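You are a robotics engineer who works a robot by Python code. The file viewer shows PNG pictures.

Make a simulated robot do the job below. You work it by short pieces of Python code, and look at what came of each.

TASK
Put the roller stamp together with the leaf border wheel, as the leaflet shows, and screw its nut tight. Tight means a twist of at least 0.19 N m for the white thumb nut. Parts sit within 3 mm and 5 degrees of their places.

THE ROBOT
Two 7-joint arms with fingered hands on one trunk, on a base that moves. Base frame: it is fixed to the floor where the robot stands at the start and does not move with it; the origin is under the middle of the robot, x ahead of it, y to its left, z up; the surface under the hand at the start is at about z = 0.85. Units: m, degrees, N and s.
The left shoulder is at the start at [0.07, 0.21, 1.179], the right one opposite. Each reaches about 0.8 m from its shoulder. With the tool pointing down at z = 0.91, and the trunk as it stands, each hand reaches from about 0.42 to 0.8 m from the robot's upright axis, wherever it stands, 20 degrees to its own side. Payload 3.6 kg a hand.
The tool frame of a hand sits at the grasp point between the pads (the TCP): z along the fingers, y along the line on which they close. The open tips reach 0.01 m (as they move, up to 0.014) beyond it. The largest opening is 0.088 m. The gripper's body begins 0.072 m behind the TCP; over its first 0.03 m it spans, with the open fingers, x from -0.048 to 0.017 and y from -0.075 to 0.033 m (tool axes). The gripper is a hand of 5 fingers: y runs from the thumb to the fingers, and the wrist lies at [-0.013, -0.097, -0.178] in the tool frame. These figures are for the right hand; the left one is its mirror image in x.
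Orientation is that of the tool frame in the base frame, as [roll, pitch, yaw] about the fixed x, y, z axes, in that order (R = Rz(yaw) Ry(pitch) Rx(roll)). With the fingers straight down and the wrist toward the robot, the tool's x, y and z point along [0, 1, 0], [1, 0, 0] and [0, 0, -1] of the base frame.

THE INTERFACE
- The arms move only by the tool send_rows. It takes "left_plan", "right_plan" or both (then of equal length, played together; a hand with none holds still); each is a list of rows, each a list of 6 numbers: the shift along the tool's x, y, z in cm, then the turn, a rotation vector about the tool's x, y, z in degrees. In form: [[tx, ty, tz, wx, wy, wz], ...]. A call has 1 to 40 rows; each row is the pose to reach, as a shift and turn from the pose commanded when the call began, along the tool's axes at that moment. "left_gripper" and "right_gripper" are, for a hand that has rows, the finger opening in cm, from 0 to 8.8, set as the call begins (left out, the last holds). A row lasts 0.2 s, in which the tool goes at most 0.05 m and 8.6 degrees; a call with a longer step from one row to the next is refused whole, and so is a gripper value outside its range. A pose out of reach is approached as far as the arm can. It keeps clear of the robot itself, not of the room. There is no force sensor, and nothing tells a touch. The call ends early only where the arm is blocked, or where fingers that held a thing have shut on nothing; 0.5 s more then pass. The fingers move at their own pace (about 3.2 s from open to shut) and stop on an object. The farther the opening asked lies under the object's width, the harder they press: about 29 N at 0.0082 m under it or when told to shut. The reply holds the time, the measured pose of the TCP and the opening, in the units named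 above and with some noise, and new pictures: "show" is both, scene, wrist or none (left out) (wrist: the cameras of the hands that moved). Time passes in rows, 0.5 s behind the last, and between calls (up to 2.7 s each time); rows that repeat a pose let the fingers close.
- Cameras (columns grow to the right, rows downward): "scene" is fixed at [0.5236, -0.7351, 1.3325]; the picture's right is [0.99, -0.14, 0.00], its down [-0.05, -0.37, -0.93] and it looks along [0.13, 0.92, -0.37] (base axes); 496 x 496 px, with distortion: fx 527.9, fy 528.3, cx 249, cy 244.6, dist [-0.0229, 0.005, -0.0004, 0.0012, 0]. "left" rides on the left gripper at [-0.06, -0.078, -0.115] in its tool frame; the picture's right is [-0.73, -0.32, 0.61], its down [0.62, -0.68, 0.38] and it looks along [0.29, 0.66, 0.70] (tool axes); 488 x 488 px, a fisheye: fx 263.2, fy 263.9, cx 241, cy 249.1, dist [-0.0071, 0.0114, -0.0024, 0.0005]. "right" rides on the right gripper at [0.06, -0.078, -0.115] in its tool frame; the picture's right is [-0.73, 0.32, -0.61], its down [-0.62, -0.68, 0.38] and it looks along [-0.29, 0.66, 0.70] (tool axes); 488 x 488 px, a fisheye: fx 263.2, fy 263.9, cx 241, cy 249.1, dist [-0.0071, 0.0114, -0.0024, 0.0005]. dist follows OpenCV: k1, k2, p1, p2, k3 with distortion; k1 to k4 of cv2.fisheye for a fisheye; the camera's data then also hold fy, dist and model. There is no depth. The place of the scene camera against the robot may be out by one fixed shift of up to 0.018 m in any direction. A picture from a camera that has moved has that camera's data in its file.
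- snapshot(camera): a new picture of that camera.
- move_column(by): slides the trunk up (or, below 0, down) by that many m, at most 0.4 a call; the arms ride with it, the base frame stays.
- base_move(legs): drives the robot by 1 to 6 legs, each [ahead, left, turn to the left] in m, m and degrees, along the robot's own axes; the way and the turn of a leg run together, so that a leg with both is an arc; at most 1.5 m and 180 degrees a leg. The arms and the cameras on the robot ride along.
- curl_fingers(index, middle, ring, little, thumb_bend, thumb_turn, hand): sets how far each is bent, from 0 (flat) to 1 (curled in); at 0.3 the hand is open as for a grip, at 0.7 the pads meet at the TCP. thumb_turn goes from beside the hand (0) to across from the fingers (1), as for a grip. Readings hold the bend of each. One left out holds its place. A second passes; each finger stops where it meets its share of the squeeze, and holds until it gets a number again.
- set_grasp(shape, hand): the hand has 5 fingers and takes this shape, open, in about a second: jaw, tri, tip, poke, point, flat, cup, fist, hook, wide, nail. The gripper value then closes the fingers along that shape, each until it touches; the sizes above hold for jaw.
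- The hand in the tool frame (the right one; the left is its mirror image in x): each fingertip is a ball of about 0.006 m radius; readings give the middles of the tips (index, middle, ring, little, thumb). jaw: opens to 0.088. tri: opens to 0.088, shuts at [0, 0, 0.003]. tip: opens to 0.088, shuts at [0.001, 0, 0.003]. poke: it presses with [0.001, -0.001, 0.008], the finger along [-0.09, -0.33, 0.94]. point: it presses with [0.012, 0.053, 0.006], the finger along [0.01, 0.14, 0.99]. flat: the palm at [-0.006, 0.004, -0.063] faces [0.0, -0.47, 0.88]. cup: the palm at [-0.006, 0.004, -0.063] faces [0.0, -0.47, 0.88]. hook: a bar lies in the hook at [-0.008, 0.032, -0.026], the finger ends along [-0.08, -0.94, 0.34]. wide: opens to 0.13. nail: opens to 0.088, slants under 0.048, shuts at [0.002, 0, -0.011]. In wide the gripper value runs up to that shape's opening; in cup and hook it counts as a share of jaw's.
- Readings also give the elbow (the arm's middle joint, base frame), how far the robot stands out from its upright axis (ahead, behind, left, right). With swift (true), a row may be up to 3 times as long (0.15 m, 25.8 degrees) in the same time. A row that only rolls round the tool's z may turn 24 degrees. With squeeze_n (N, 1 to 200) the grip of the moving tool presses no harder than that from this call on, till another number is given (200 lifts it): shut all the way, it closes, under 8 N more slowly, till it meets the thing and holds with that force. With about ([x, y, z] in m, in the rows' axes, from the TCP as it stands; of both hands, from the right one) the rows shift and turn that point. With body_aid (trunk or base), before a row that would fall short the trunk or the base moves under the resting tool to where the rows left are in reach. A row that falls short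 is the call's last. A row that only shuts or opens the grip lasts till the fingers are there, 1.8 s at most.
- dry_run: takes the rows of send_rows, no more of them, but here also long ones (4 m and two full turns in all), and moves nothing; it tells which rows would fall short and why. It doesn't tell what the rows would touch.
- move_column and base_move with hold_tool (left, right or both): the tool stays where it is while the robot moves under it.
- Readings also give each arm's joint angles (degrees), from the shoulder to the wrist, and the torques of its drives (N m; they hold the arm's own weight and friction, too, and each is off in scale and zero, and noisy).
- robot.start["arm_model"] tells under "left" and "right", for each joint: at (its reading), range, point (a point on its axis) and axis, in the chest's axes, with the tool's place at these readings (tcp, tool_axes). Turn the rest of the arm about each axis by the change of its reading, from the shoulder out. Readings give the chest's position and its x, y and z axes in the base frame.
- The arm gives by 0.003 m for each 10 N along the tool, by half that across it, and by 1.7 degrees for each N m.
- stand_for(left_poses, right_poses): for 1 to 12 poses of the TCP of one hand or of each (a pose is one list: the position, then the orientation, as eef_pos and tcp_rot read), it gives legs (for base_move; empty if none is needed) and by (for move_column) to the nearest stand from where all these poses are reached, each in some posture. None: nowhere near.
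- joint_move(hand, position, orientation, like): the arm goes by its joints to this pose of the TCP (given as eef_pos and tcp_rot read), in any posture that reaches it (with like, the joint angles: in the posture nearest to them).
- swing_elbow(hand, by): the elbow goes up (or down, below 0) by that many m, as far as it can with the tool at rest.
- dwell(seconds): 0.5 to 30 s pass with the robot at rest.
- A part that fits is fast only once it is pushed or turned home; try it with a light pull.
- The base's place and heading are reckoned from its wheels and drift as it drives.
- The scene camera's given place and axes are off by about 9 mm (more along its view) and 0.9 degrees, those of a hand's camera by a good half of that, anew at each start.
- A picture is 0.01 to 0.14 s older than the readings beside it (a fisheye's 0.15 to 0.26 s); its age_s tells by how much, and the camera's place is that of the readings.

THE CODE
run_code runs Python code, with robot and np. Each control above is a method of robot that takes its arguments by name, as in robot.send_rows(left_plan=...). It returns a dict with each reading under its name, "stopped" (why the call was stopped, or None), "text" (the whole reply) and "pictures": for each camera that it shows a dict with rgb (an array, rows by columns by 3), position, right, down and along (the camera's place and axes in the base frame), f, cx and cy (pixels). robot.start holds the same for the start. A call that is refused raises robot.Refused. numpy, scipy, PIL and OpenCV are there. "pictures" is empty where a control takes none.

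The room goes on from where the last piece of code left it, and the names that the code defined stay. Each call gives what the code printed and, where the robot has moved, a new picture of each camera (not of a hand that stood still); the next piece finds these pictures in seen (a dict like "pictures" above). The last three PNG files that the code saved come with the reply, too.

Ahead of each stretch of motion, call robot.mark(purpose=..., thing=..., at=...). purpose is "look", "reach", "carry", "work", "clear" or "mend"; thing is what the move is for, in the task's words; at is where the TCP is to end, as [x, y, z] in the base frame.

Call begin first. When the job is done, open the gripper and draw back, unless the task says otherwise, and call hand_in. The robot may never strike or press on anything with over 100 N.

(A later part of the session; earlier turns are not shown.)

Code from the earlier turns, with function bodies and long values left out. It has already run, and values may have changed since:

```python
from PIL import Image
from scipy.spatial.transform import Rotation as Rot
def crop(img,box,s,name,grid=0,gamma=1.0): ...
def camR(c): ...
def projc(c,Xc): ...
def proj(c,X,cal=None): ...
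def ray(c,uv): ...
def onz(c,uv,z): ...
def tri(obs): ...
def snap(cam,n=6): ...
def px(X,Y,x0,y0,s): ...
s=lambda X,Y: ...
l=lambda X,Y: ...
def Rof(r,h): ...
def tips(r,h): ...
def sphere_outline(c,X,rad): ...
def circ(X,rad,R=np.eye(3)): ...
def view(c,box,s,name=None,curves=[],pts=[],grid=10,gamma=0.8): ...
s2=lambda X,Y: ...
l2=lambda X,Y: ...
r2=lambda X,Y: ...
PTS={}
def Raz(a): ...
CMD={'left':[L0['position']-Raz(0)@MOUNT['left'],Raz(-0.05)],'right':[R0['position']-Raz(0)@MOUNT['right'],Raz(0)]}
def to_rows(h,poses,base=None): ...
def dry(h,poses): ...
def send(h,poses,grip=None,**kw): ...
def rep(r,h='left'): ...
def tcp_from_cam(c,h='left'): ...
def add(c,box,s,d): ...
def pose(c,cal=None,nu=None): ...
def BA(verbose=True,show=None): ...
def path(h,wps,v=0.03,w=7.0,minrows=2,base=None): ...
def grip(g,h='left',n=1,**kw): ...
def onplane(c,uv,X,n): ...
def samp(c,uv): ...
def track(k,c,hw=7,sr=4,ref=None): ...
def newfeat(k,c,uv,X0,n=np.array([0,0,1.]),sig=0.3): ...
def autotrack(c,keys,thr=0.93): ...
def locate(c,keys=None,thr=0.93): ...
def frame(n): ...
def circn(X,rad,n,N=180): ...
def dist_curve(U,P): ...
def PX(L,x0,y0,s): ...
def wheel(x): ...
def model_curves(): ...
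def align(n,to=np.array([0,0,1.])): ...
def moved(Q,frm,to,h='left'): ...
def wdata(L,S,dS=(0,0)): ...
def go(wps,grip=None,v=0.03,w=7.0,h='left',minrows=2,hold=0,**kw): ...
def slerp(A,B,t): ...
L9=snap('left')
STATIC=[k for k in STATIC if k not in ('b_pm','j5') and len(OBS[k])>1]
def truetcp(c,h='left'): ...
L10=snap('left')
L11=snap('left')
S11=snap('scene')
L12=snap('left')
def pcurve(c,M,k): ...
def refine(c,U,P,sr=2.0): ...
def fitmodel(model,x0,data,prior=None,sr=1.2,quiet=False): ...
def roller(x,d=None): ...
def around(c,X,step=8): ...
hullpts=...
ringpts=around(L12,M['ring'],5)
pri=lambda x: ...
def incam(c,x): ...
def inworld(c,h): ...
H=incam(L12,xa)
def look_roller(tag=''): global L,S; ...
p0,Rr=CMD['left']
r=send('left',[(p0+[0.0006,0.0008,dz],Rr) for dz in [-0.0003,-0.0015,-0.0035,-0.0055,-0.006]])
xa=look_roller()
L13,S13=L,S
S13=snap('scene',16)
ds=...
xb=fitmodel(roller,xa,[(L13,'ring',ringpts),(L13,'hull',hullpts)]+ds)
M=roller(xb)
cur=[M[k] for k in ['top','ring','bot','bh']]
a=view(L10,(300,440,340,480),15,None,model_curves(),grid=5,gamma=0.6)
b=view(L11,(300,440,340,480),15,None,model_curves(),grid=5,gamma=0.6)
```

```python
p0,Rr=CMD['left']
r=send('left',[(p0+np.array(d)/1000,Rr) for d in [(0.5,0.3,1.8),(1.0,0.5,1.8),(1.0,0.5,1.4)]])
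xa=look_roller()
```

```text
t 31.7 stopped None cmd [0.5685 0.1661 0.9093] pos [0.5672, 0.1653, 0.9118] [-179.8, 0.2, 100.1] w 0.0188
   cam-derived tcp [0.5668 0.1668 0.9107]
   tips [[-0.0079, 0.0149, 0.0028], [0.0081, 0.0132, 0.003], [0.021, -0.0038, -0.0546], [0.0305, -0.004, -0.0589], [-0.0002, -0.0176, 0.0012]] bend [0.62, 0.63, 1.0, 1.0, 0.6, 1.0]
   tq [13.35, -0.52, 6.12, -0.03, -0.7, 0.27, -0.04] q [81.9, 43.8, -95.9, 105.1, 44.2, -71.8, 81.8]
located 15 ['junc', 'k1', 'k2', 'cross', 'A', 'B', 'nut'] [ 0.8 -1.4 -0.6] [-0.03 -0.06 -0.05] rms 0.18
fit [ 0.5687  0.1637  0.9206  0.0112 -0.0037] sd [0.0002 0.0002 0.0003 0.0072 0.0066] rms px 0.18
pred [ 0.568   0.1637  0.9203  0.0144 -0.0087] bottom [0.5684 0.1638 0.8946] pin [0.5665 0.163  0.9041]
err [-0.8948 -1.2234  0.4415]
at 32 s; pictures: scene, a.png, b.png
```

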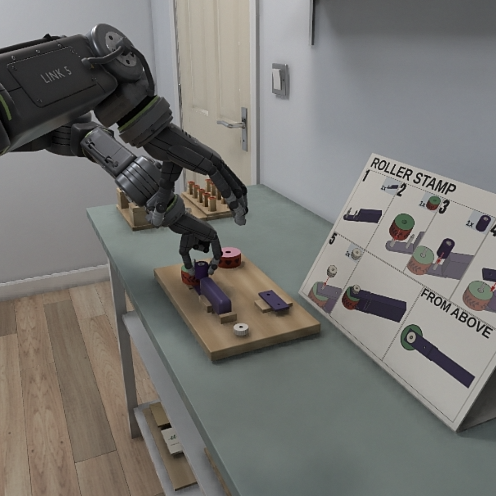

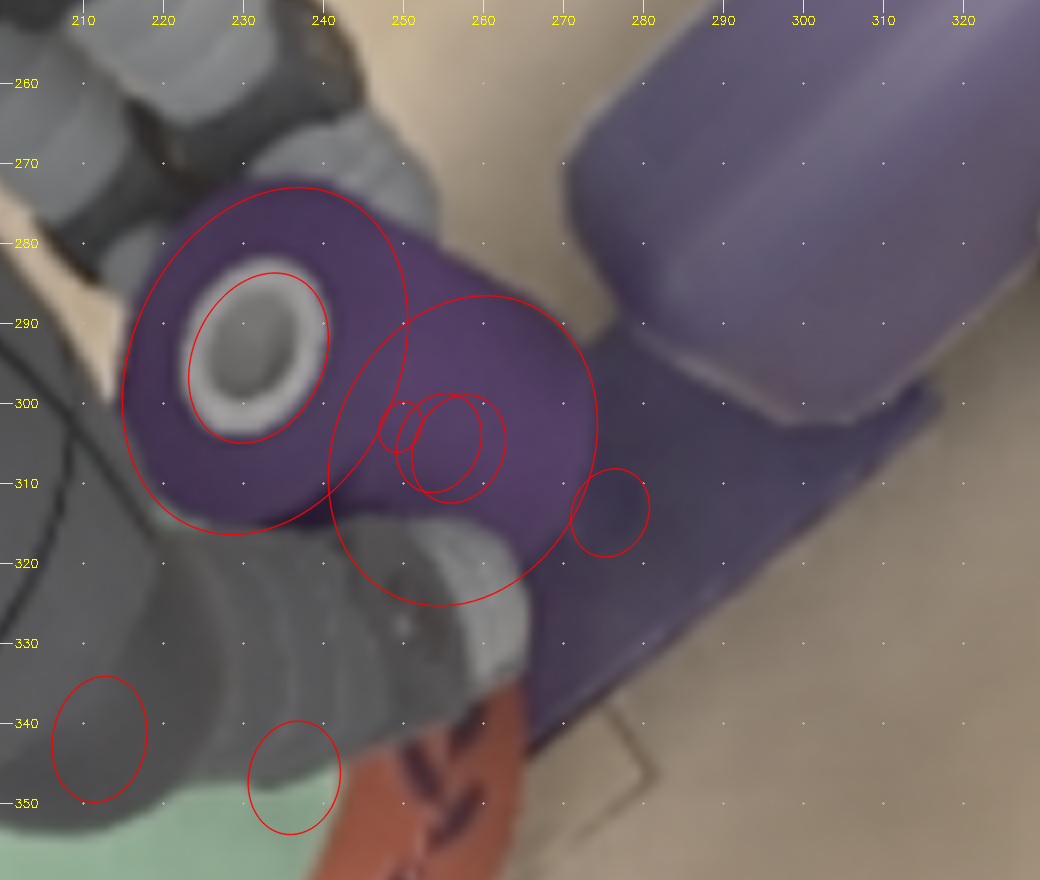

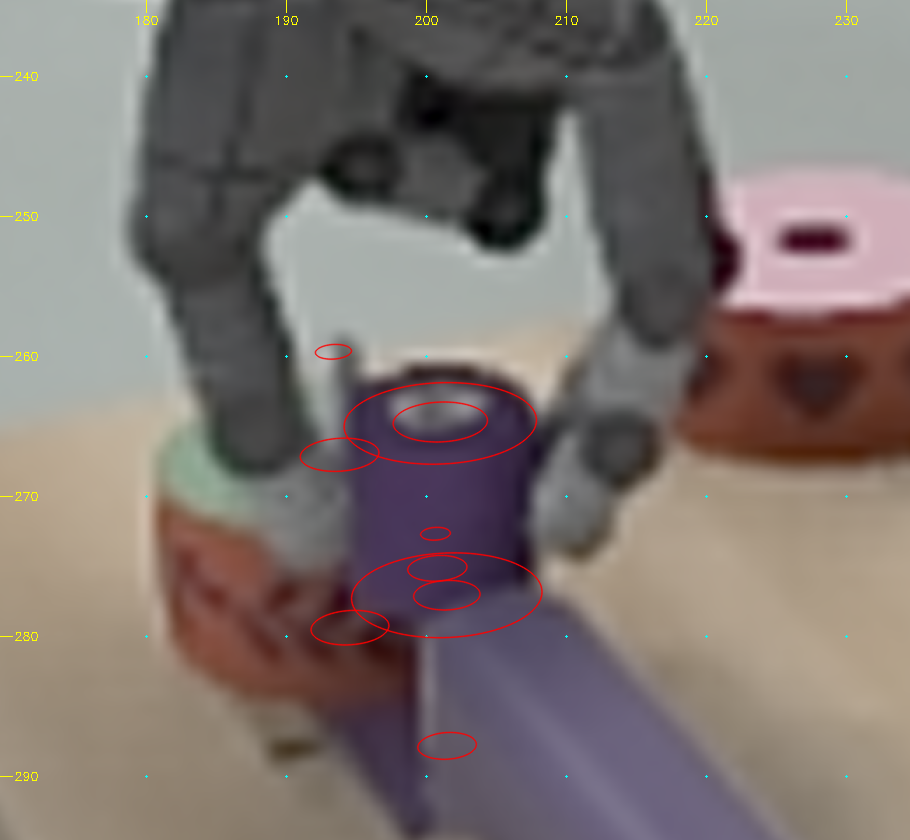

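```python
p0,Rr=CMD['left']
r=go([(p0+[-0.0006,-0.0001,-0.005],Rr),(p0+[-0.0005,0,-0.0245],Rr)],v=0.006,hold=0)
xa=look_roller()
```

```text
t 33.5 stopped None cmd [0.568  0.1661 0.8848] pos [0.5675, 0.1637, 0.8863] [-179.9, 0.2, 100.1] w 0.0189
   cam-derived tcp [0.5676 0.1654 0.8867]
   tips [[-0.0079, 0.0149, 0.0028], [0.0073, 0.0143, 0.0034], [0.021, -0.0038, -0.0546], [0.0305, -0.004, -0.0589], [-0.0002, -0.0176, 0.0012]] bend [0.62, 0.63, 1.0, 1.0, 0.6, 1.0]
   tq [12.65, -0.44, 4.92, 0.31, -0.33, 0.21, 0.0] q [79.9, 43.0, -97.8, 103.6, 41.5, -69.4, 83.5]
located 14 ['junc', 'k1', 'k2', 'cross', 'A', 'B', 'nut'] [ 0.2 -0.4 -0.3] [ 0.02 -0.04 -0.  ] rms 0.25
fit [0.5688 0.1637 0.8969 0.0206 0.0097] sd [0.0003 0.0002 0.0004 0.0112 0.0074] rms px 0.5
pred [ 0.5682  0.1634  0.8966  0.0138 -0.0084] bottom [0.5682 0.1634 0.8709] pin [0.5665 0.163  0.9041]
err [-0.161  -1.5521  1.3152]
at 33 s; pictures: scene, left, a.png, b.png
```

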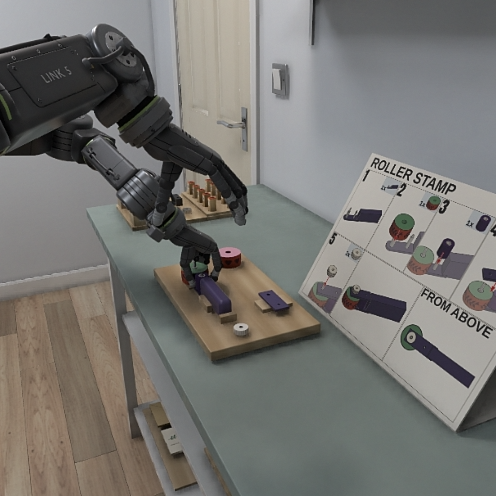

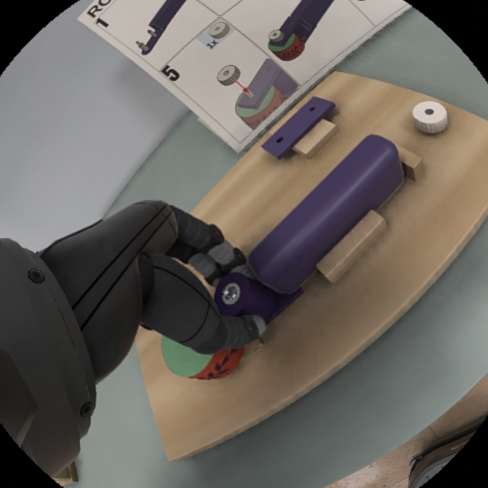

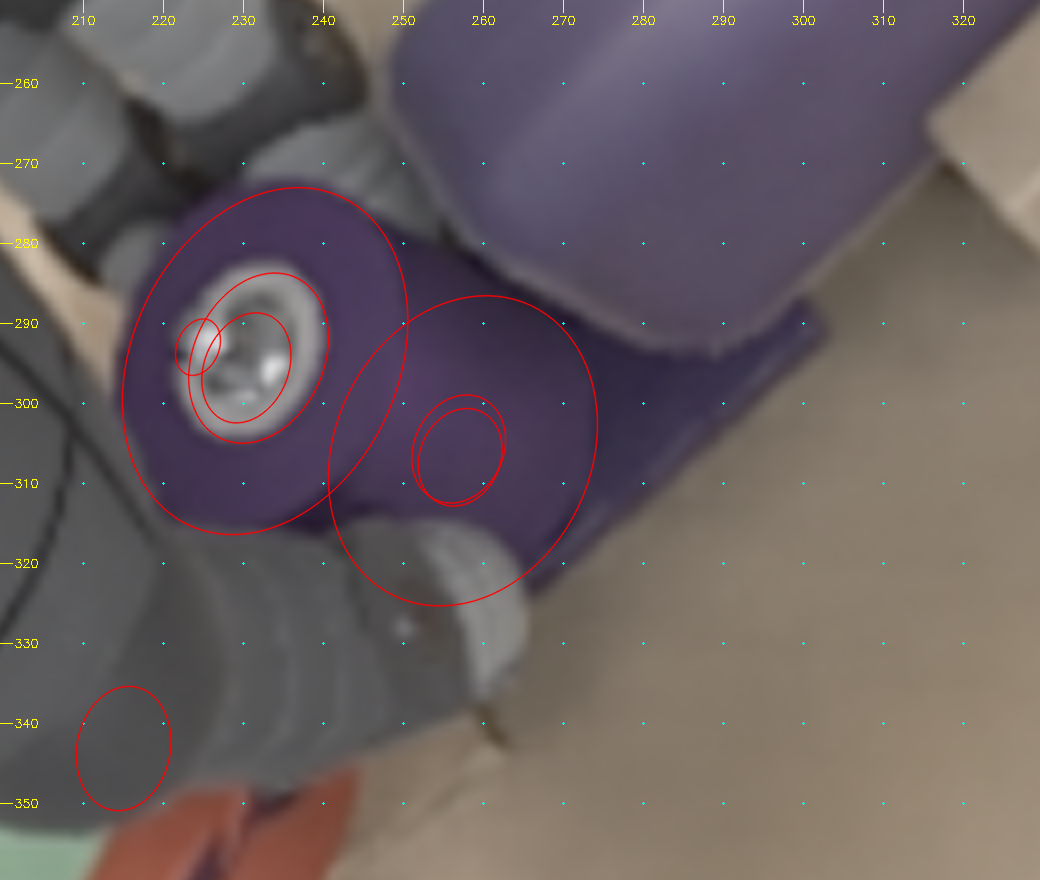

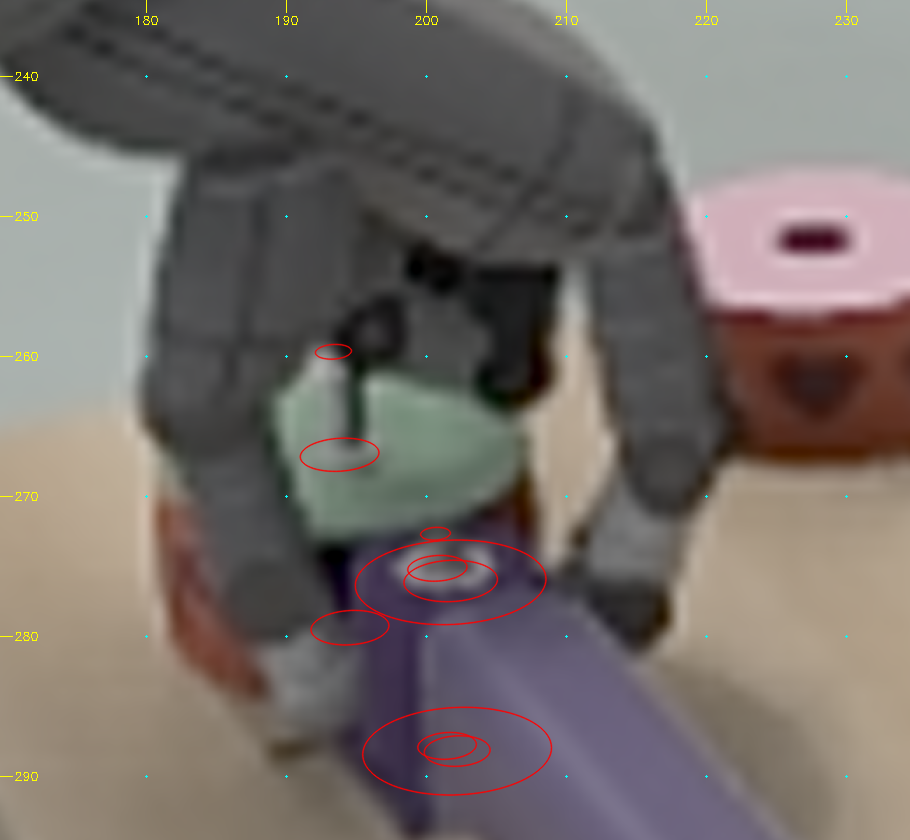

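```python
p0,Rr=CMD['left']
robot.mark(purpose='clear',thing='ink roller',at=[p0[0],p0[1],0.925])
r=grip(4.0,show='none')
pc=np.mean([PTS[k] for k in ['p1','p2','p3','p4']],0); Rp=Raz(16.4); print(pc)
robot.mark(purpose='reach',thing='top plate',at=[pc[0],pc[1],0.885])
r=go([([p0[0]+0.001,p0[1],0.917],Rr),([p0[0]+0.04,p0[1]-0.028,0.932],Raz(12)),([pc[0]+0.0005,pc[1]+0.0015,0.899],Rp)],v=0.025,hold=1)
L14=snap('left');S14=snap('scene',12);r14=r
locate(L14,STATIC+['A','B','nut'])
p,R=truetcp(L14);print(p,(p-CMD['left'][0])*1000)
T=p+np.array(r['left_fingertips'])@R.T;print(T)
view(L14,(190,220,350,390),6.5,'a.png',[sphere_outline(L14,x,0.006) for x in T[[0,1,4]]],pts=[PTS[k] for k in ['A','B','p1','p2','p3','p4','k1','k2']])
view(S14,(240,255,305,320),15,'b.png',[sphere_outline(S14,x,0.006) for x in T[[0,1,4]]],gamma=0.6)
view(S14,(175,250,235,300),15,'c.png',model_curves(),gamma=0.6);
```

```text
t 35.2 stopped None cmd [0.568  0.1661 0.8848] pos [0.5663, 0.1649, 0.8863] [-179.8, 0.2, 100.1] w 0.0398
   tips [[-0.007, 0.0261, 0.0047], [0.0081, 0.0253, 0.0028], [0.0211, -0.0059, -0.0475], [0.031, -0.0071, -0.0524], [0.0006, -0.0268, 0.0017]] bend [0.51, 0.52, 0.96, 0.97, 0.52, 1.0]
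   tq [13.14, -0.13, 5.74, 0.54, -0.55, 0.16, 0.0] q [79.9, 43.0, -97.9, 103.5, 41.4, -69.4, 83.6]
[0.6899 0.0786 0.881 ]
t 38.3 stopped None cmd [0.6904 0.0801 0.899 ] pos [0.6902, 0.0772, 0.9016] [-179.9, 0.0, 106.5] w 0.0401
   cam-derived tcp [0.6896 0.0805 0.9012]
   tips [[-0.007, 0.0261, 0.0047], [0.0081, 0.0253, 0.0028], [0.0214, -0.006, -0.0466], [0.031, -0.0071, -0.0524], [0.0006, -0.0268, 0.0017]] bend [0.51, 0.52, 0.95, 0.96, 0.52, 1.0]
   tq [16.17, -1.11, 4.68, -0.63, -0.62, 0.3, 0.01] q [83.5, 13.2, -97.4, 59.5, 52.7, -65.4, 74.8]
located 13 ['junc', 'lnut', 'cross'] [ 0.2 -2.2 -0.5] [ 0.06  0.06 -0.08] rms 0.17
[0.6893 0.0783 0.9004] [-1.1753 -1.8216  1.4121]
[[0.7162 0.0789 0.8955]
 [0.7113 0.0932 0.8975]
 [0.6778 0.0971 0.9471]
 [0.6741 0.106  0.9529]
 [0.6634 0.0714 0.8989]]
at 38 s; pictures: scene, left, a.png, b.png, c.png
```

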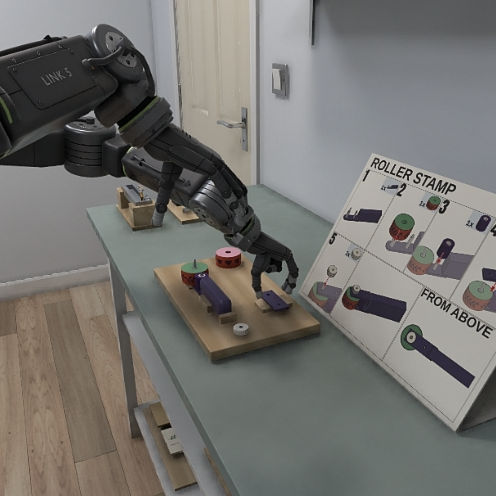

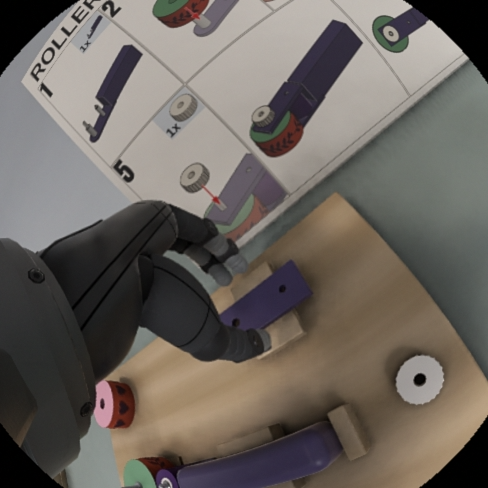

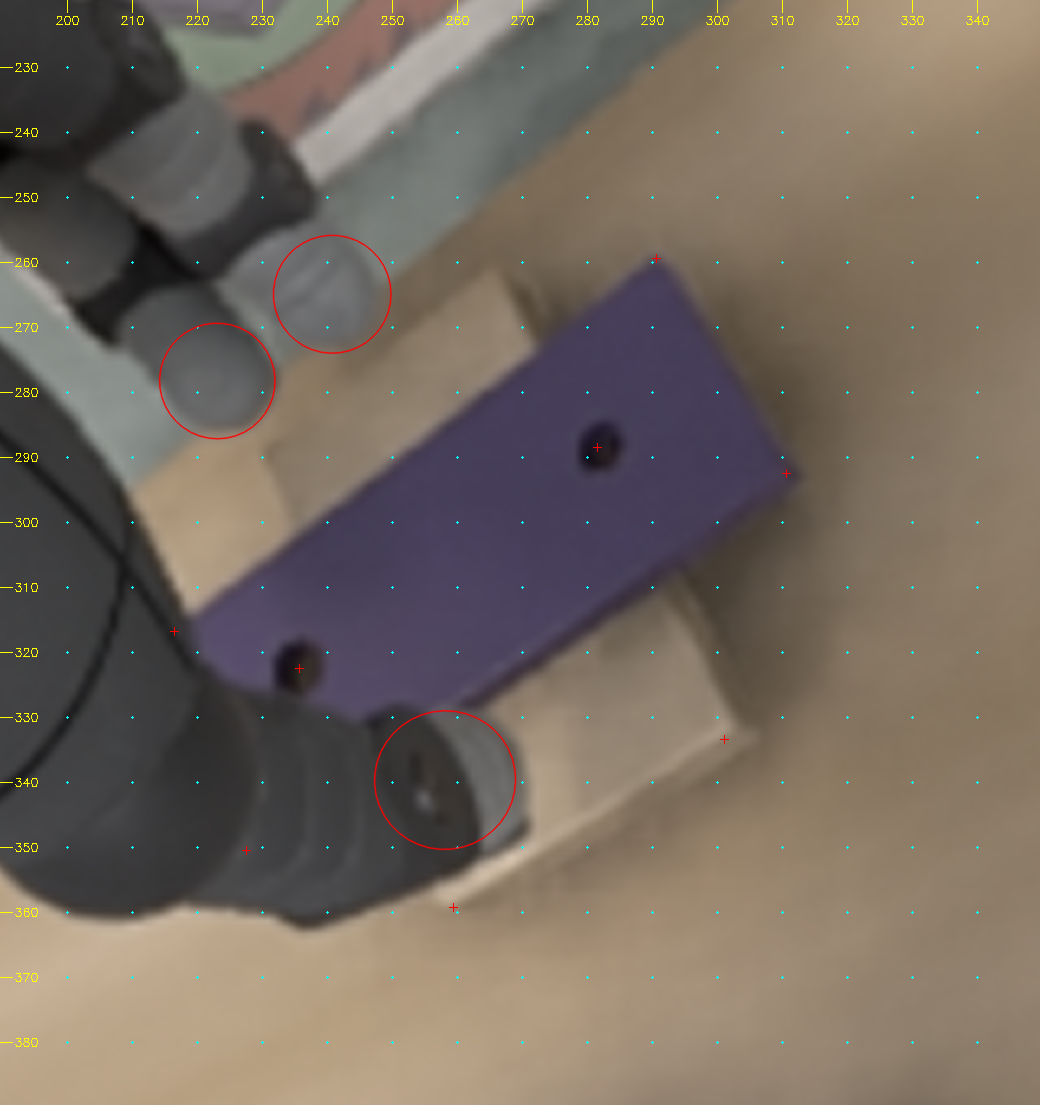

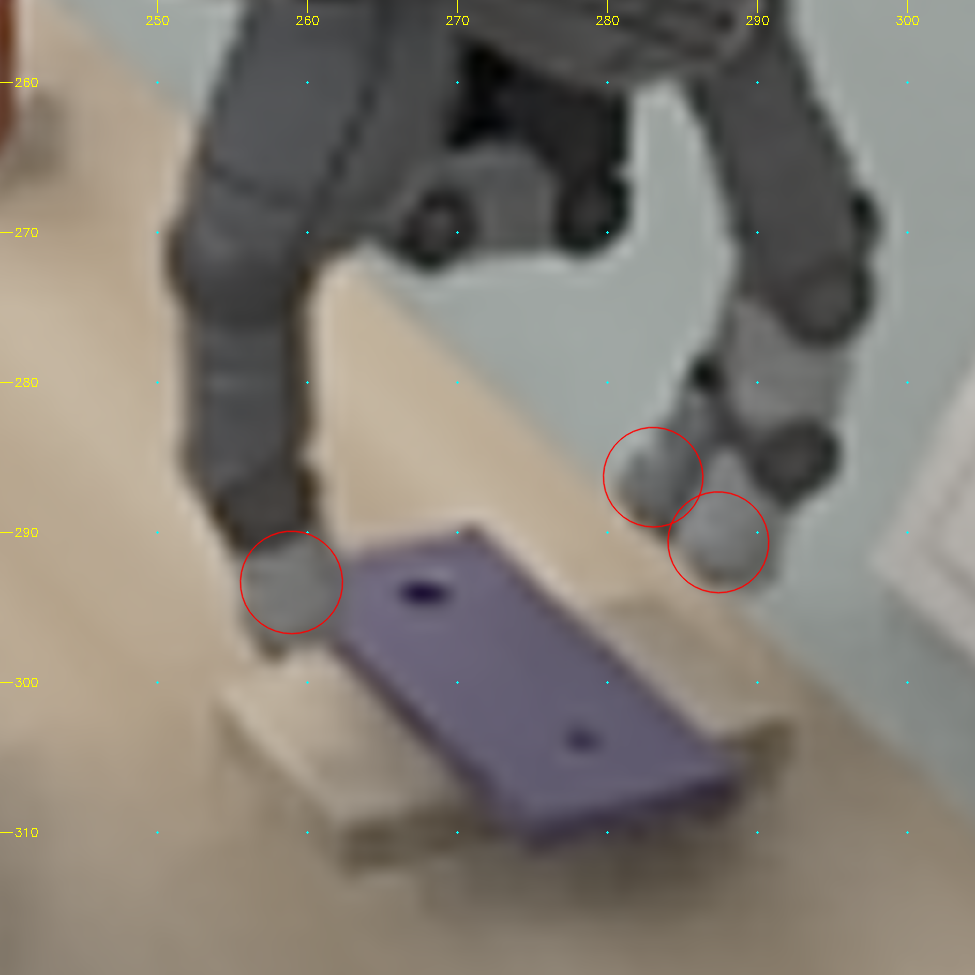

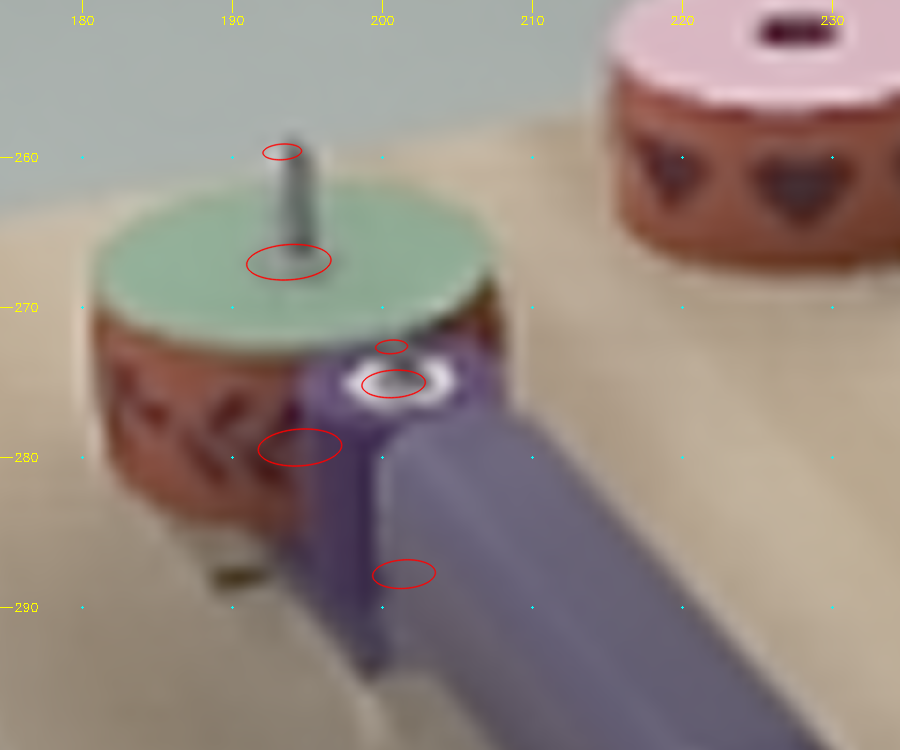

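```python
L13c=L
u=(PTS['A']-PTS['B']);u[2]=0;u/=np.linalg.norm(u); w_=np.array([u[1],-u[0],0])
def rect(c,hu,hw,z,uu=None,ww=None):
    uu=u if uu is None else uu; ww=w_ if ww is None else ww
    C=[np.r_[c[:2],z]+a*hu*uu+b*hw*ww for a,b in [(1,1),(1,-1),(-1,-1),(-1,1),(1,1)]]
    return np.concatenate([np.linspace(C[i],C[i+1],12) for i in range(4)])
def zoom(c,X,hw,s,curves=[],gamma=0.6,grid=5):
    q=proj(c,X)[0].round().astype(int); box=(q[0]-hw,q[1]-hw,q[0]+hw,q[1]+hw); print(box)
    return view(c,box,s,None,curves,gamma=gamma,grid=grid)
Image.fromarray(zoom(L13c,pc,45,12)).save('a.png');Image.fromarray(zoom(L10,pc,60,9)).save('b.png');Image.fromarray(zoom(L14,pc,60,9)).save('c.png')
```

```text
(np.int64(252), np.int64(79), np.int64(342), np.int64(169))
(np.int64(324), np.int64(112), np.int64(444), np.int64(232))
(np.int64(199), np.int64(247), np.int64(319), np.int64(367))
at 38 s; pictures: a.png, b.png, c.png
```

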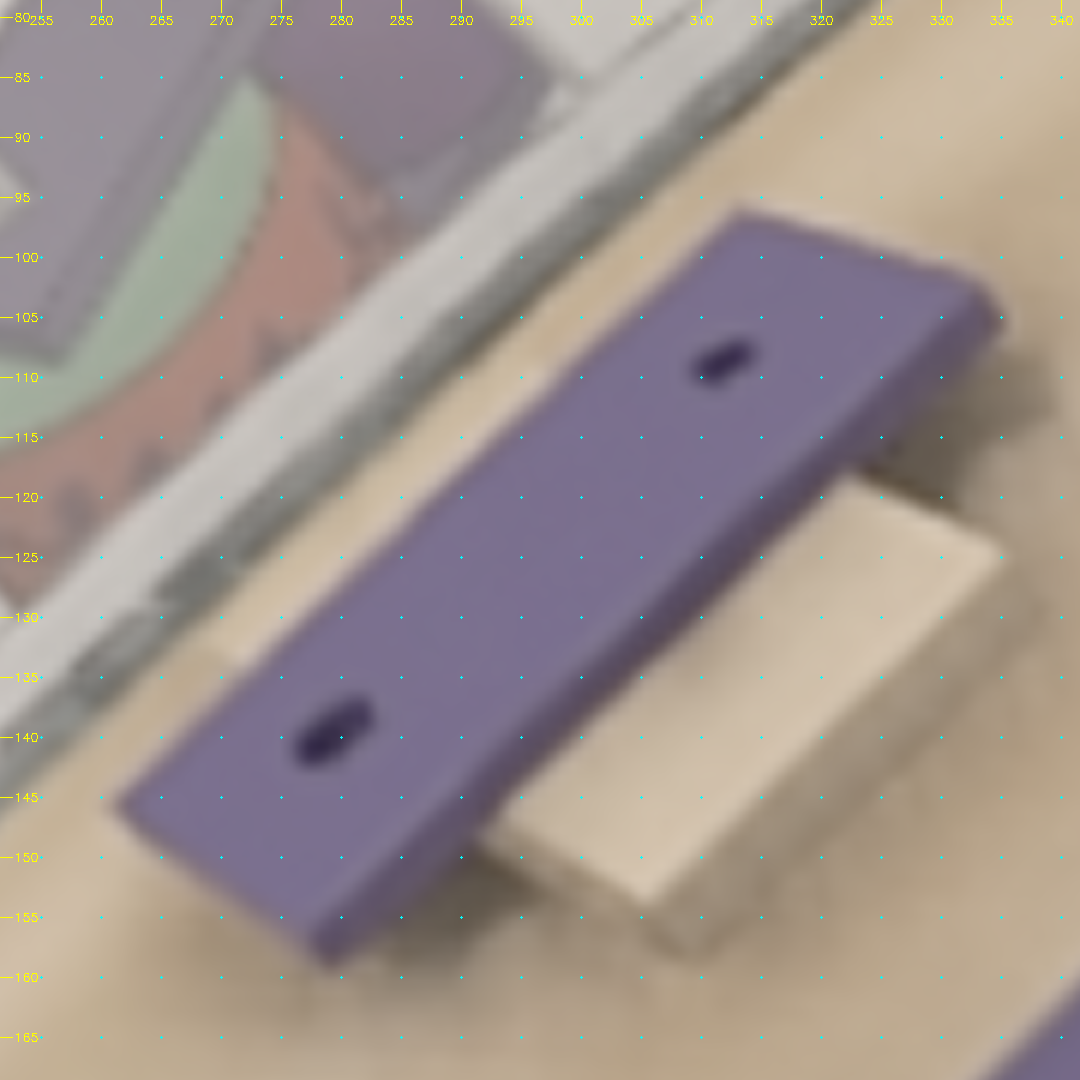

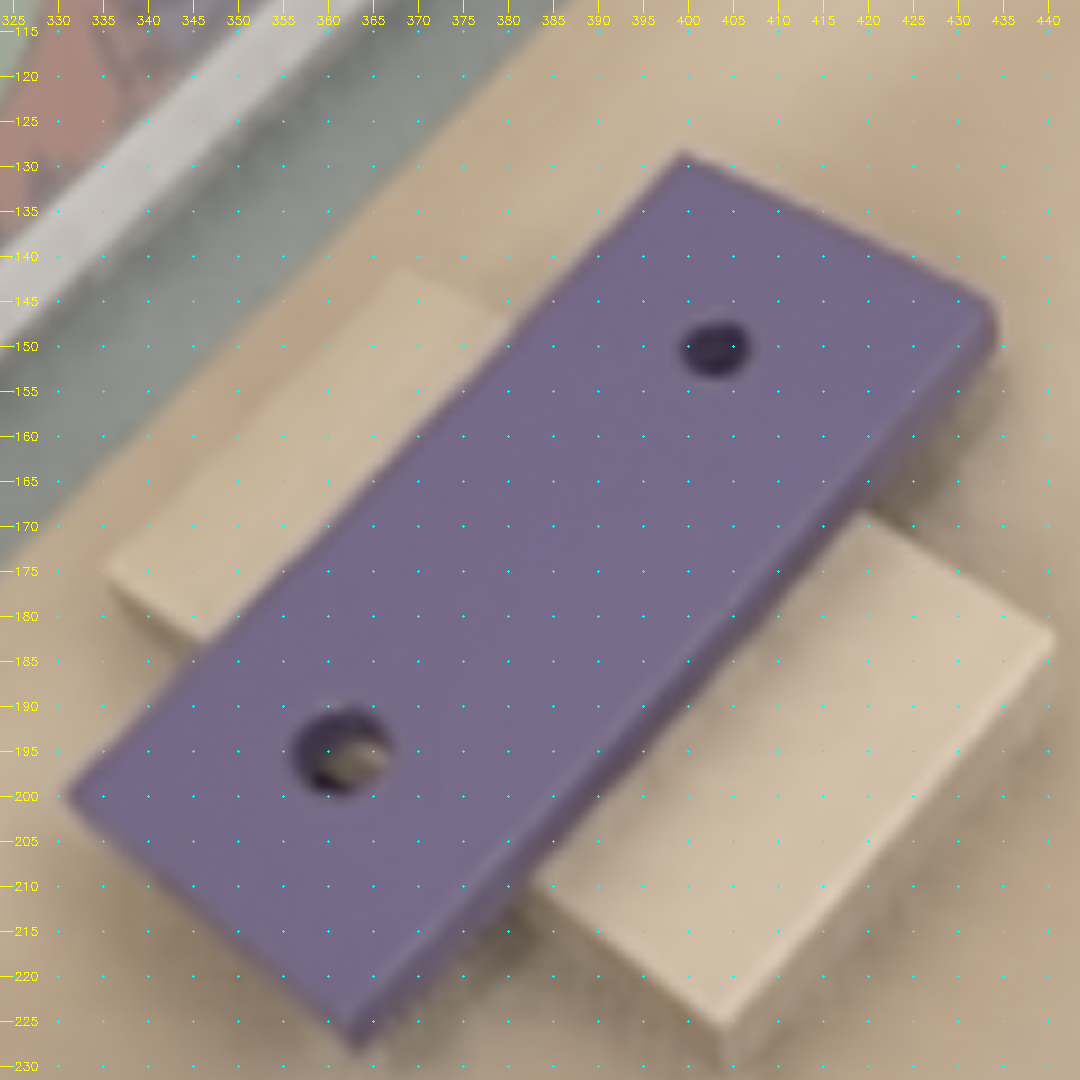

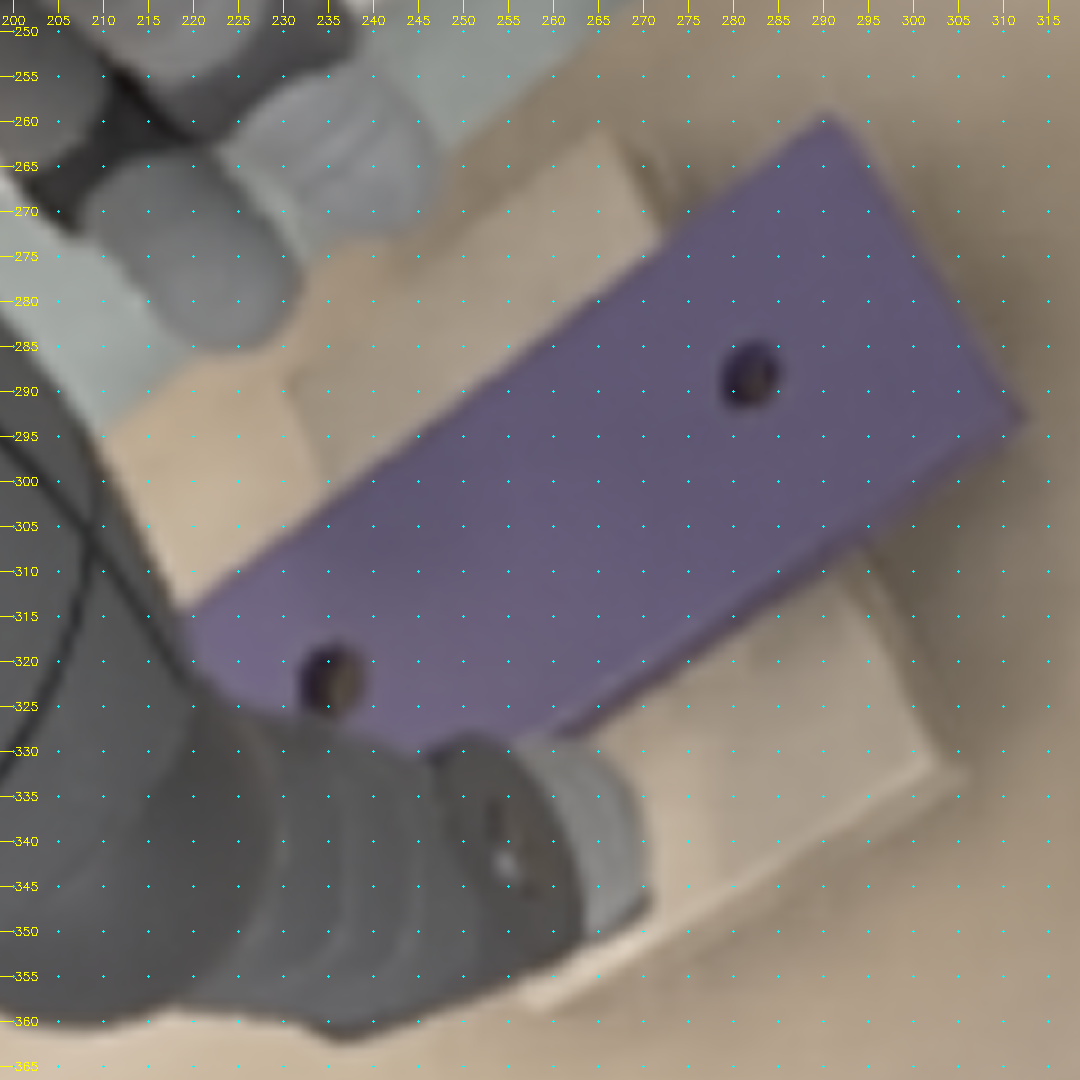

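```python
a_=lambda X,Y:(L13c,px(X,Y,252,79,12)); b_=lambda X,Y:(L10,px(X,Y,324,112,9)); c_=lambda X,Y:(L14,px(X,Y,199,247,9)); d_=lambda X,Y:(S14,px(X,Y,240,255,15))
for k,o in {'k2top':[a_(1008,552),b_(1058,637),c_(935,762),d_(343,820)],'k2bot':[a_(1045,610),c_(970,778),d_(346,868)],'k1top':[a_(648,908),b_(722,1028),d_(216,690)],
 'p4top':[a_(978,277),b_(992,298),c_(1003,405),d_(524,826)],'p4bot':[a_(1008,325),b_(1001,345),c_(1030,418),d_(526,855)],'p3':[a_(738,205),b_(682,148),c_(826,110),d_(738,770)],'A':[a_(334,733),b_(343,752),c_(333,681),d_(425,593)],'B':[a_(724,364),b_(716,349),c_(752,375),d_(581,739)]}.items():
    X=tri(o);print(k,X,[float(np.linalg.norm(proj(c,X)[0]-uv).round(1)) for c,uv in o])
def plate(x,d=None):
    d=PD if d is None else d
    R=Rot.from_rotvec([x[3],x[4],0]).as_matrix()@Rot.from_rotvec([0,0,x[5]]).as_matrix()
    def rc(z):
        C=[np.array([a*d[0],b*d[1],z]) for a,b in [(1,1),(1,-1),(-1,-1),(-1,1),(1,1)]]
        return x[:3]+np.concatenate([np.linspace(C[i],C[i+1],12) for i in range(4)])@R.T
    M={'top':rc(0),'bot':rc(-d[2]),'A':circ(x[:3]+d[3]*R[:,0],d[5],R),'B':circ(x[:3]-d[4]*R[:,0],d[6],R)}
    M['hull']=np.r_[M['top'],M['bot']];M['Ab']=x[:3]+d[3]*R[:,0]-d[2]*R[:,2];M['Bb']=x[:3]-d[4]*R[:,0]-d[2]*R[:,2];M['R']=R
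    return M
PD=np.array([0.0345,0.014,0.004,0.0205,0.02,0.0033,0.0025])
xp=np.r_[pc,0,0,np.radians(106.4)];M=plate(xp)
dp=[]
for c in [L9,L10,L13c,L12]:
    dp+=[(c,'A',around(c,M['A'],6)),(c,'B',around(c,M['B'],6))] if c in [L9] or c is L10 else [] if False else []
```

```text
k2top [0.6664 0.054  0.876 ] [0.4, 0.1, 0.3, 0.2]
k2bot [0.6665 0.0538 0.87  ] [0.1, 0.5, 0.2]
k1top [0.6566 0.088  0.8759] [0.5, 0.4, 0.2]
p4top [0.6865 0.0419 0.8812] [0.6, 0.8, 0.6, 0.7]
p4bot [0.6865 0.0417 0.8769] [0.2, 0.3, 0.9, 0.4]
p3 [0.7129 0.0495 0.8813] [0.3, 0.3, 0.6, 0.3]
A [0.6845 0.0986 0.8813] [0.2, 0.2, 0.3, 0.1]
B [0.696  0.0597 0.881 ] [0.2, 0.2, 0.4, 0.1]
at 38 s; pictures: none, as the robot has not moved
```

```python
PD=np.array([0.0345,0.014,0.0048,0.0205,0.02,0.0033,0.0025])
M=plate(xp);dp=[]
for c in [L9,L10,L13c,L12]:
    dp+=[(c,'A',around(c,M['A'],6)),(c,'B',around(c,M['B'],6))] if (c is L9 or c is L10) else []
    Ph=pcurve(c,M,'hull'); sl=np.r_[0,np.cumsum(np.linalg.norm(np.diff(Ph,axis=0),axis=1))]; ss=np.linspace(0,sl[-1],50)[:-1]
    dp.append((c,'hull',np.c_[np.interp(ss,sl,Ph[:,0]),np.interp(ss,sl,Ph[:,1])]))
dp+=[(L14,'B',around(L14,M['B'],6)),(L14,'hull',PX([(220,580),(300,520),(400,446),(500,368),(600,290),(700,212),(780,146),(880,175),(930,258),(980,338),(780,610),(700,660),(620,712)],199,247,9))]
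x=fitmodel(lambda x:plate(np.r_[x[:3],0,0,x[3]],x[4:]),np.r_[pc,xp[5],PD],dp); PD=x[4:]; xp=np.r_[x[:3],0,0,x[3]]; print(np.degrees(x[3]),PD*1000)
p0,Rr=CMD['left']
r=go([([p0[0]+0.0008,p0[1]+0.0003,0.8836],Rp)],v=0.006)
L15=snap('left');S15=snap('scene')
r=grip(0,squeeze_n=8)
L16=snap('left');S16=snap('scene')
locate(L15,STATIC+['A','B']);locate(L16,STATIC)
print(truetcp(L15)[0],truetcp(L16)[0])
M=plate(xp);cur=[M[k] for k in ['top','bot','A','B']]
view(L16,(190,220,330,370),7,'a.png',cur,gamma=0.6)
view(S15,(240,265,305,320),15,'b.png',cur,gamma=0.6)
view(S16,(240,265,305,320),15,'c.png',cur,gamma=0.6);
```

```text
fit [0.6903 0.0786 0.8812 1.8541 0.0343 0.0138 0.0046 0.0206 0.0198 0.0033 0.0024] sd [0.0001 0.     0.0001 0.0013 0.     0.0001 0.0001 0.0001 0.0001 0.0001 0.0001] rms px 0.33
106.23371787835086 [34.3498 13.7542  4.5804 20.6284 19.7934  3.3475  2.4321]
t 39.3 stopped None cmd [0.6912 0.0804 0.8836] pos [0.6894, 0.0784, 0.8884] [179.9, 0.0, 106.4] w 0.0401
   cam-derived tcp [0.6902 0.0789 0.8884]
   tips [[-0.007, 0.0261, 0.0047], [0.0077, 0.0264, 0.0031], [0.0214, -0.006, -0.0466], [0.031, -0.0071, -0.0524], [0.0006, -0.0268, 0.0017]] bend [0.51, 0.52, 0.95, 0.96, 0.52, 1.0]
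   tq [12.62, -1.4, 3.22, -0.24, 0.1, 0.1, -0.13] q [82.0, 12.6, -97.5, 58.0, 51.6, -63.9, 75.0]
t 41.0 stopped None cmd [0.6912 0.0804 0.8836] pos [0.6893, 0.0781, 0.8888] [180.0, 0.1, 106.3] w 0.019
   cam-derived tcp [0.689  0.0792 0.8887]
   tips [[-0.0071, 0.0157, 0.004], [0.0072, 0.0151, 0.0041], [0.0204, -0.0057, -0.0501], [0.0307, -0.0069, -0.0547], [-0.0004, -0.0198, 0.0034]] bend [0.6, 0.61, 0.98, 0.99, 0.6, 1.0]
   tq [12.57, -1.29, 2.68, -0.11, 0.04, 0.0, -0.06] q [82.1, 12.5, -97.4, 57.8, 51.8, -64.0, 74.8]
located 12 ['junc', 'lnut', 'cross'] [ 0.6 -0.6 -1.4] [ 0.01  0.07 -0.02] rms 0.18
located 12 ['junc', 'lnut', 'cross'] [ 1.6 -1.2 -0.9] [ 0.02  0.01 -0.01] rms 0.18
[0.691  0.0783 0.8871] [0.6906 0.0778 0.8877]
at 41 s; pictures: scene, left, a.png, b.png, c.png
```

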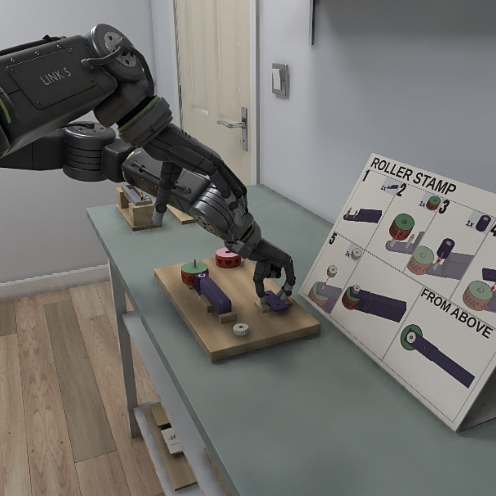

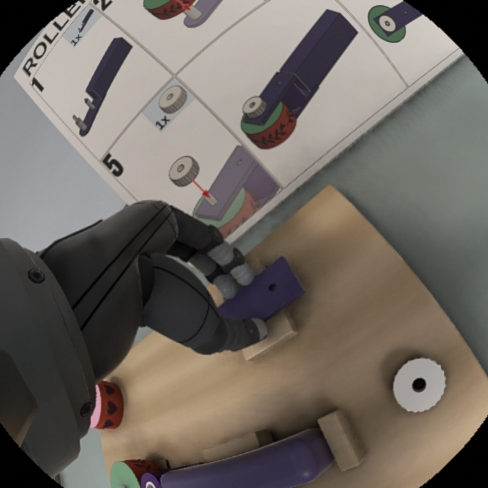

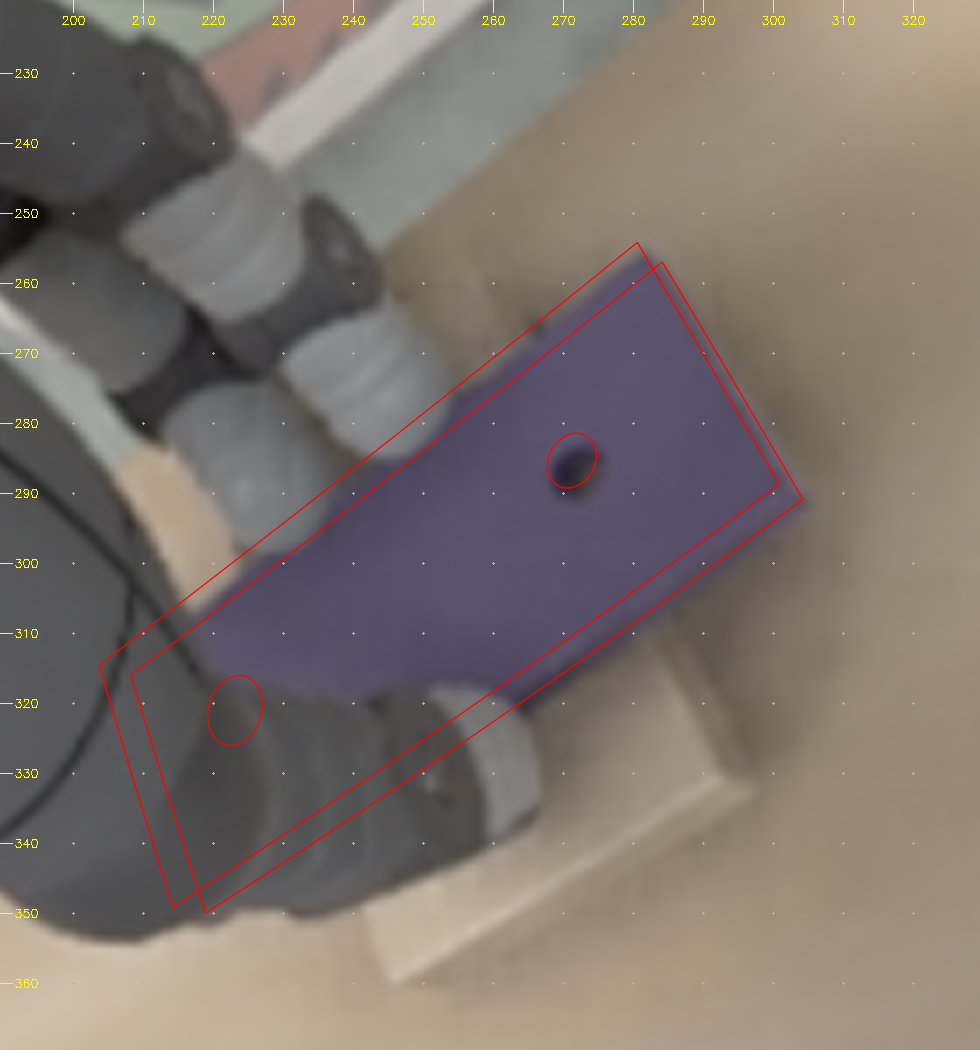

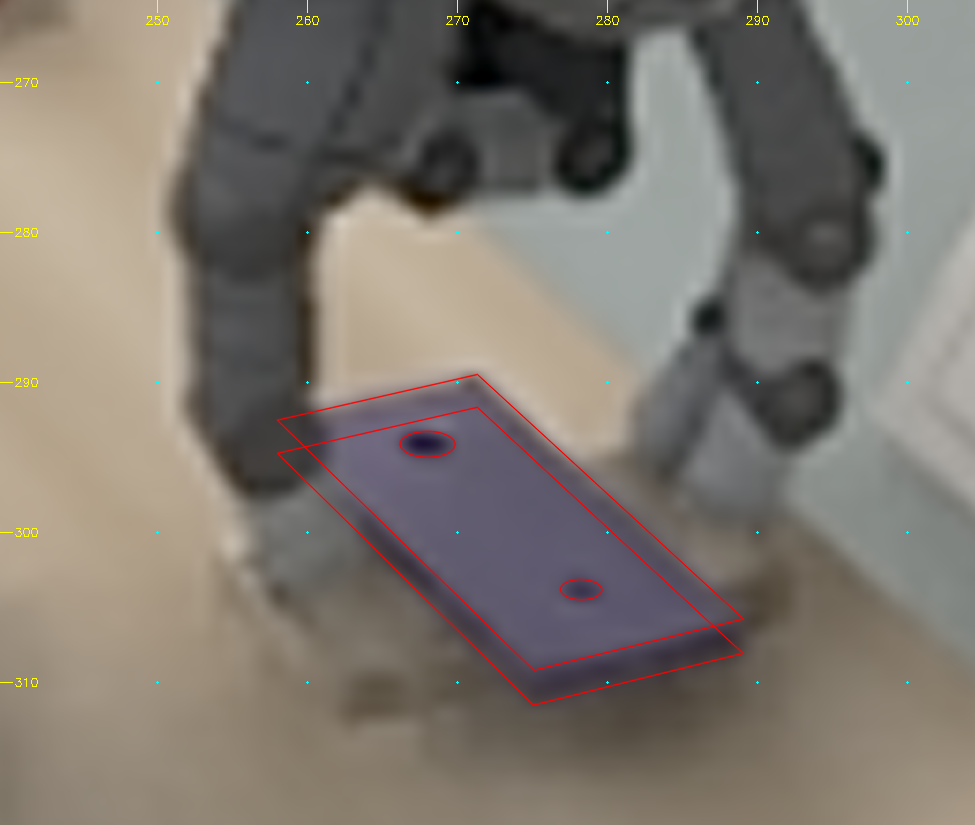

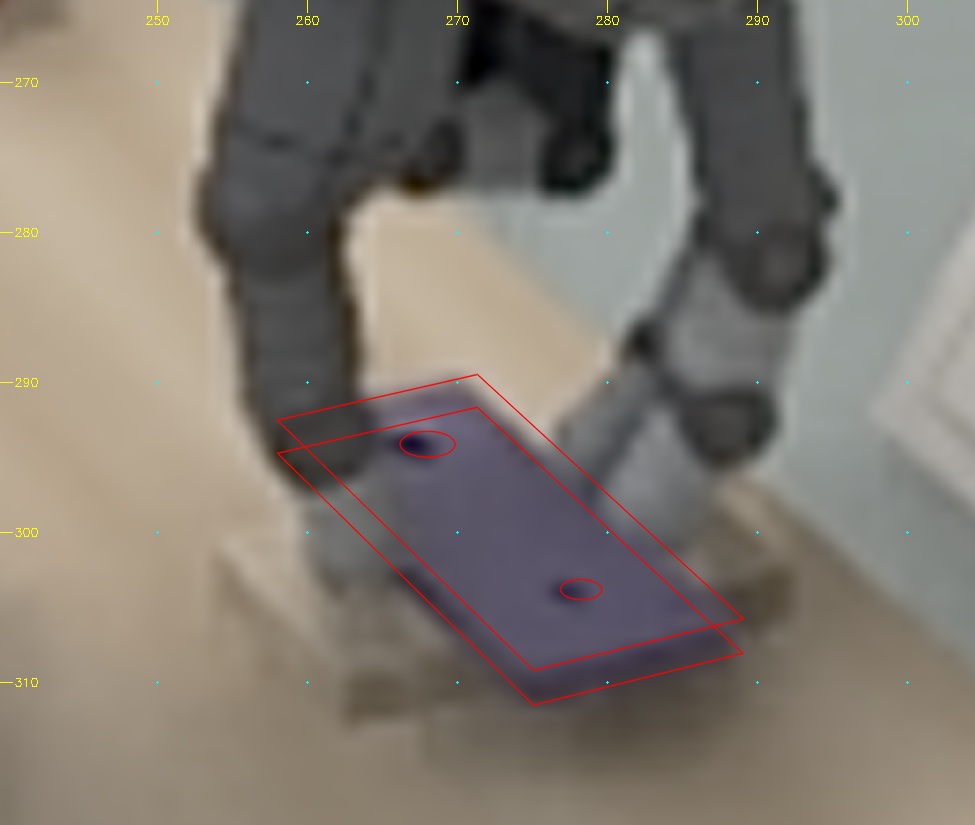

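```python
pl_h=PX([(200,603),(230,580),(470,390),(520,350),(570,308),(620,268),(680,295),(720,362),(760,428),(790,478),(780,530),(720,575),(660,620),(600,665),(545,705)],190,220,7)
pl_B=np.array(px(577,470,190,220,7))+around(L16,M['B'],6)-around(L16,M['B'],6).mean(0)
x16=fitmodel(plate,xp,[(L16,'hull',pl_h),(L16,'B',pl_B)],lambda x:np.r_[(x[2]-xp[2])/0.0001,x[3:5]/0.003])
def pl_incam(c,x):
    Rc,tc=pose(c); return Rc.T@(x[:3]-tc),Rc.T@plate(x)['R']
def pl_world(c,h):
    Rc,tc=pose(c); R=Rc@h[1]; Q=align(np.array([0,0,1.]),R[:,2]); Z=Q.T@R
    return np.r_[tc+Rc@h[0],Rot.from_matrix(Q).as_rotvec()[:2],np.arctan2(Z[1,0],Z[0,0])]
HP=pl_incam(L16,x16)
robot.mark(purpose='carry',thing='top plate',at=[0.563,0.183,0.910])
p0,Rr=CMD['left']
r=go([(p0+[0,0,0.010],Rr)],v=0.004)
L17=snap('left');S17=snap('scene');locate(L17,STATIC)
x17=pl_world(L17,HP);print(x17)
M=plate(x17);cur=[M[k] for k in ['top','bot','A','B']]
view(L17,(190,220,330,370),7,'a.png',cur,gamma=0.6)
view(S17,(240,265,305,320),15,'c.png',cur,gamma=0.6);
```

```text
fit [ 0.6887  0.0783  0.8812 -0.0003 -0.0002  1.8678] sd [0.0001 0.0001 0.0001 0.003  0.0029 0.0049] rms px 0.34
t 42.1 stopped None cmd [0.6912 0.0804 0.8936] pos [0.6896, 0.0788, 0.8955] [-179.9, 0.0, 106.3] w 0.0149
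   cam-derived tcp [0.6907 0.0788 0.8963]
   tips [[-0.0074, 0.0106, 0.0031], [0.0081, 0.0146, 0.0044], [0.021, -0.0045, -0.053], [0.0302, -0.0047, -0.0584], [0.0011, -0.0152, 0.0016]] bend [0.65, 0.63, 1.0, 1.0, 0.62, 1.0]
   tq [17.05, -0.39, 4.59, -0.29, -0.53, 0.24, -0.06] q [82.7, 13.0, -97.0, 58.9, 52.0, -65.0, 74.7]
located 13 ['junc', 'lnut', 'cross'] [ 0.2 -1.2 -2.2] [ 0.05  0.02 -0.  ] rms 0.17
[0.6887 0.0782 0.8875 0.0014 0.0024 1.8678]
at 42 s; pictures: scene, left, a.png, c.png
```

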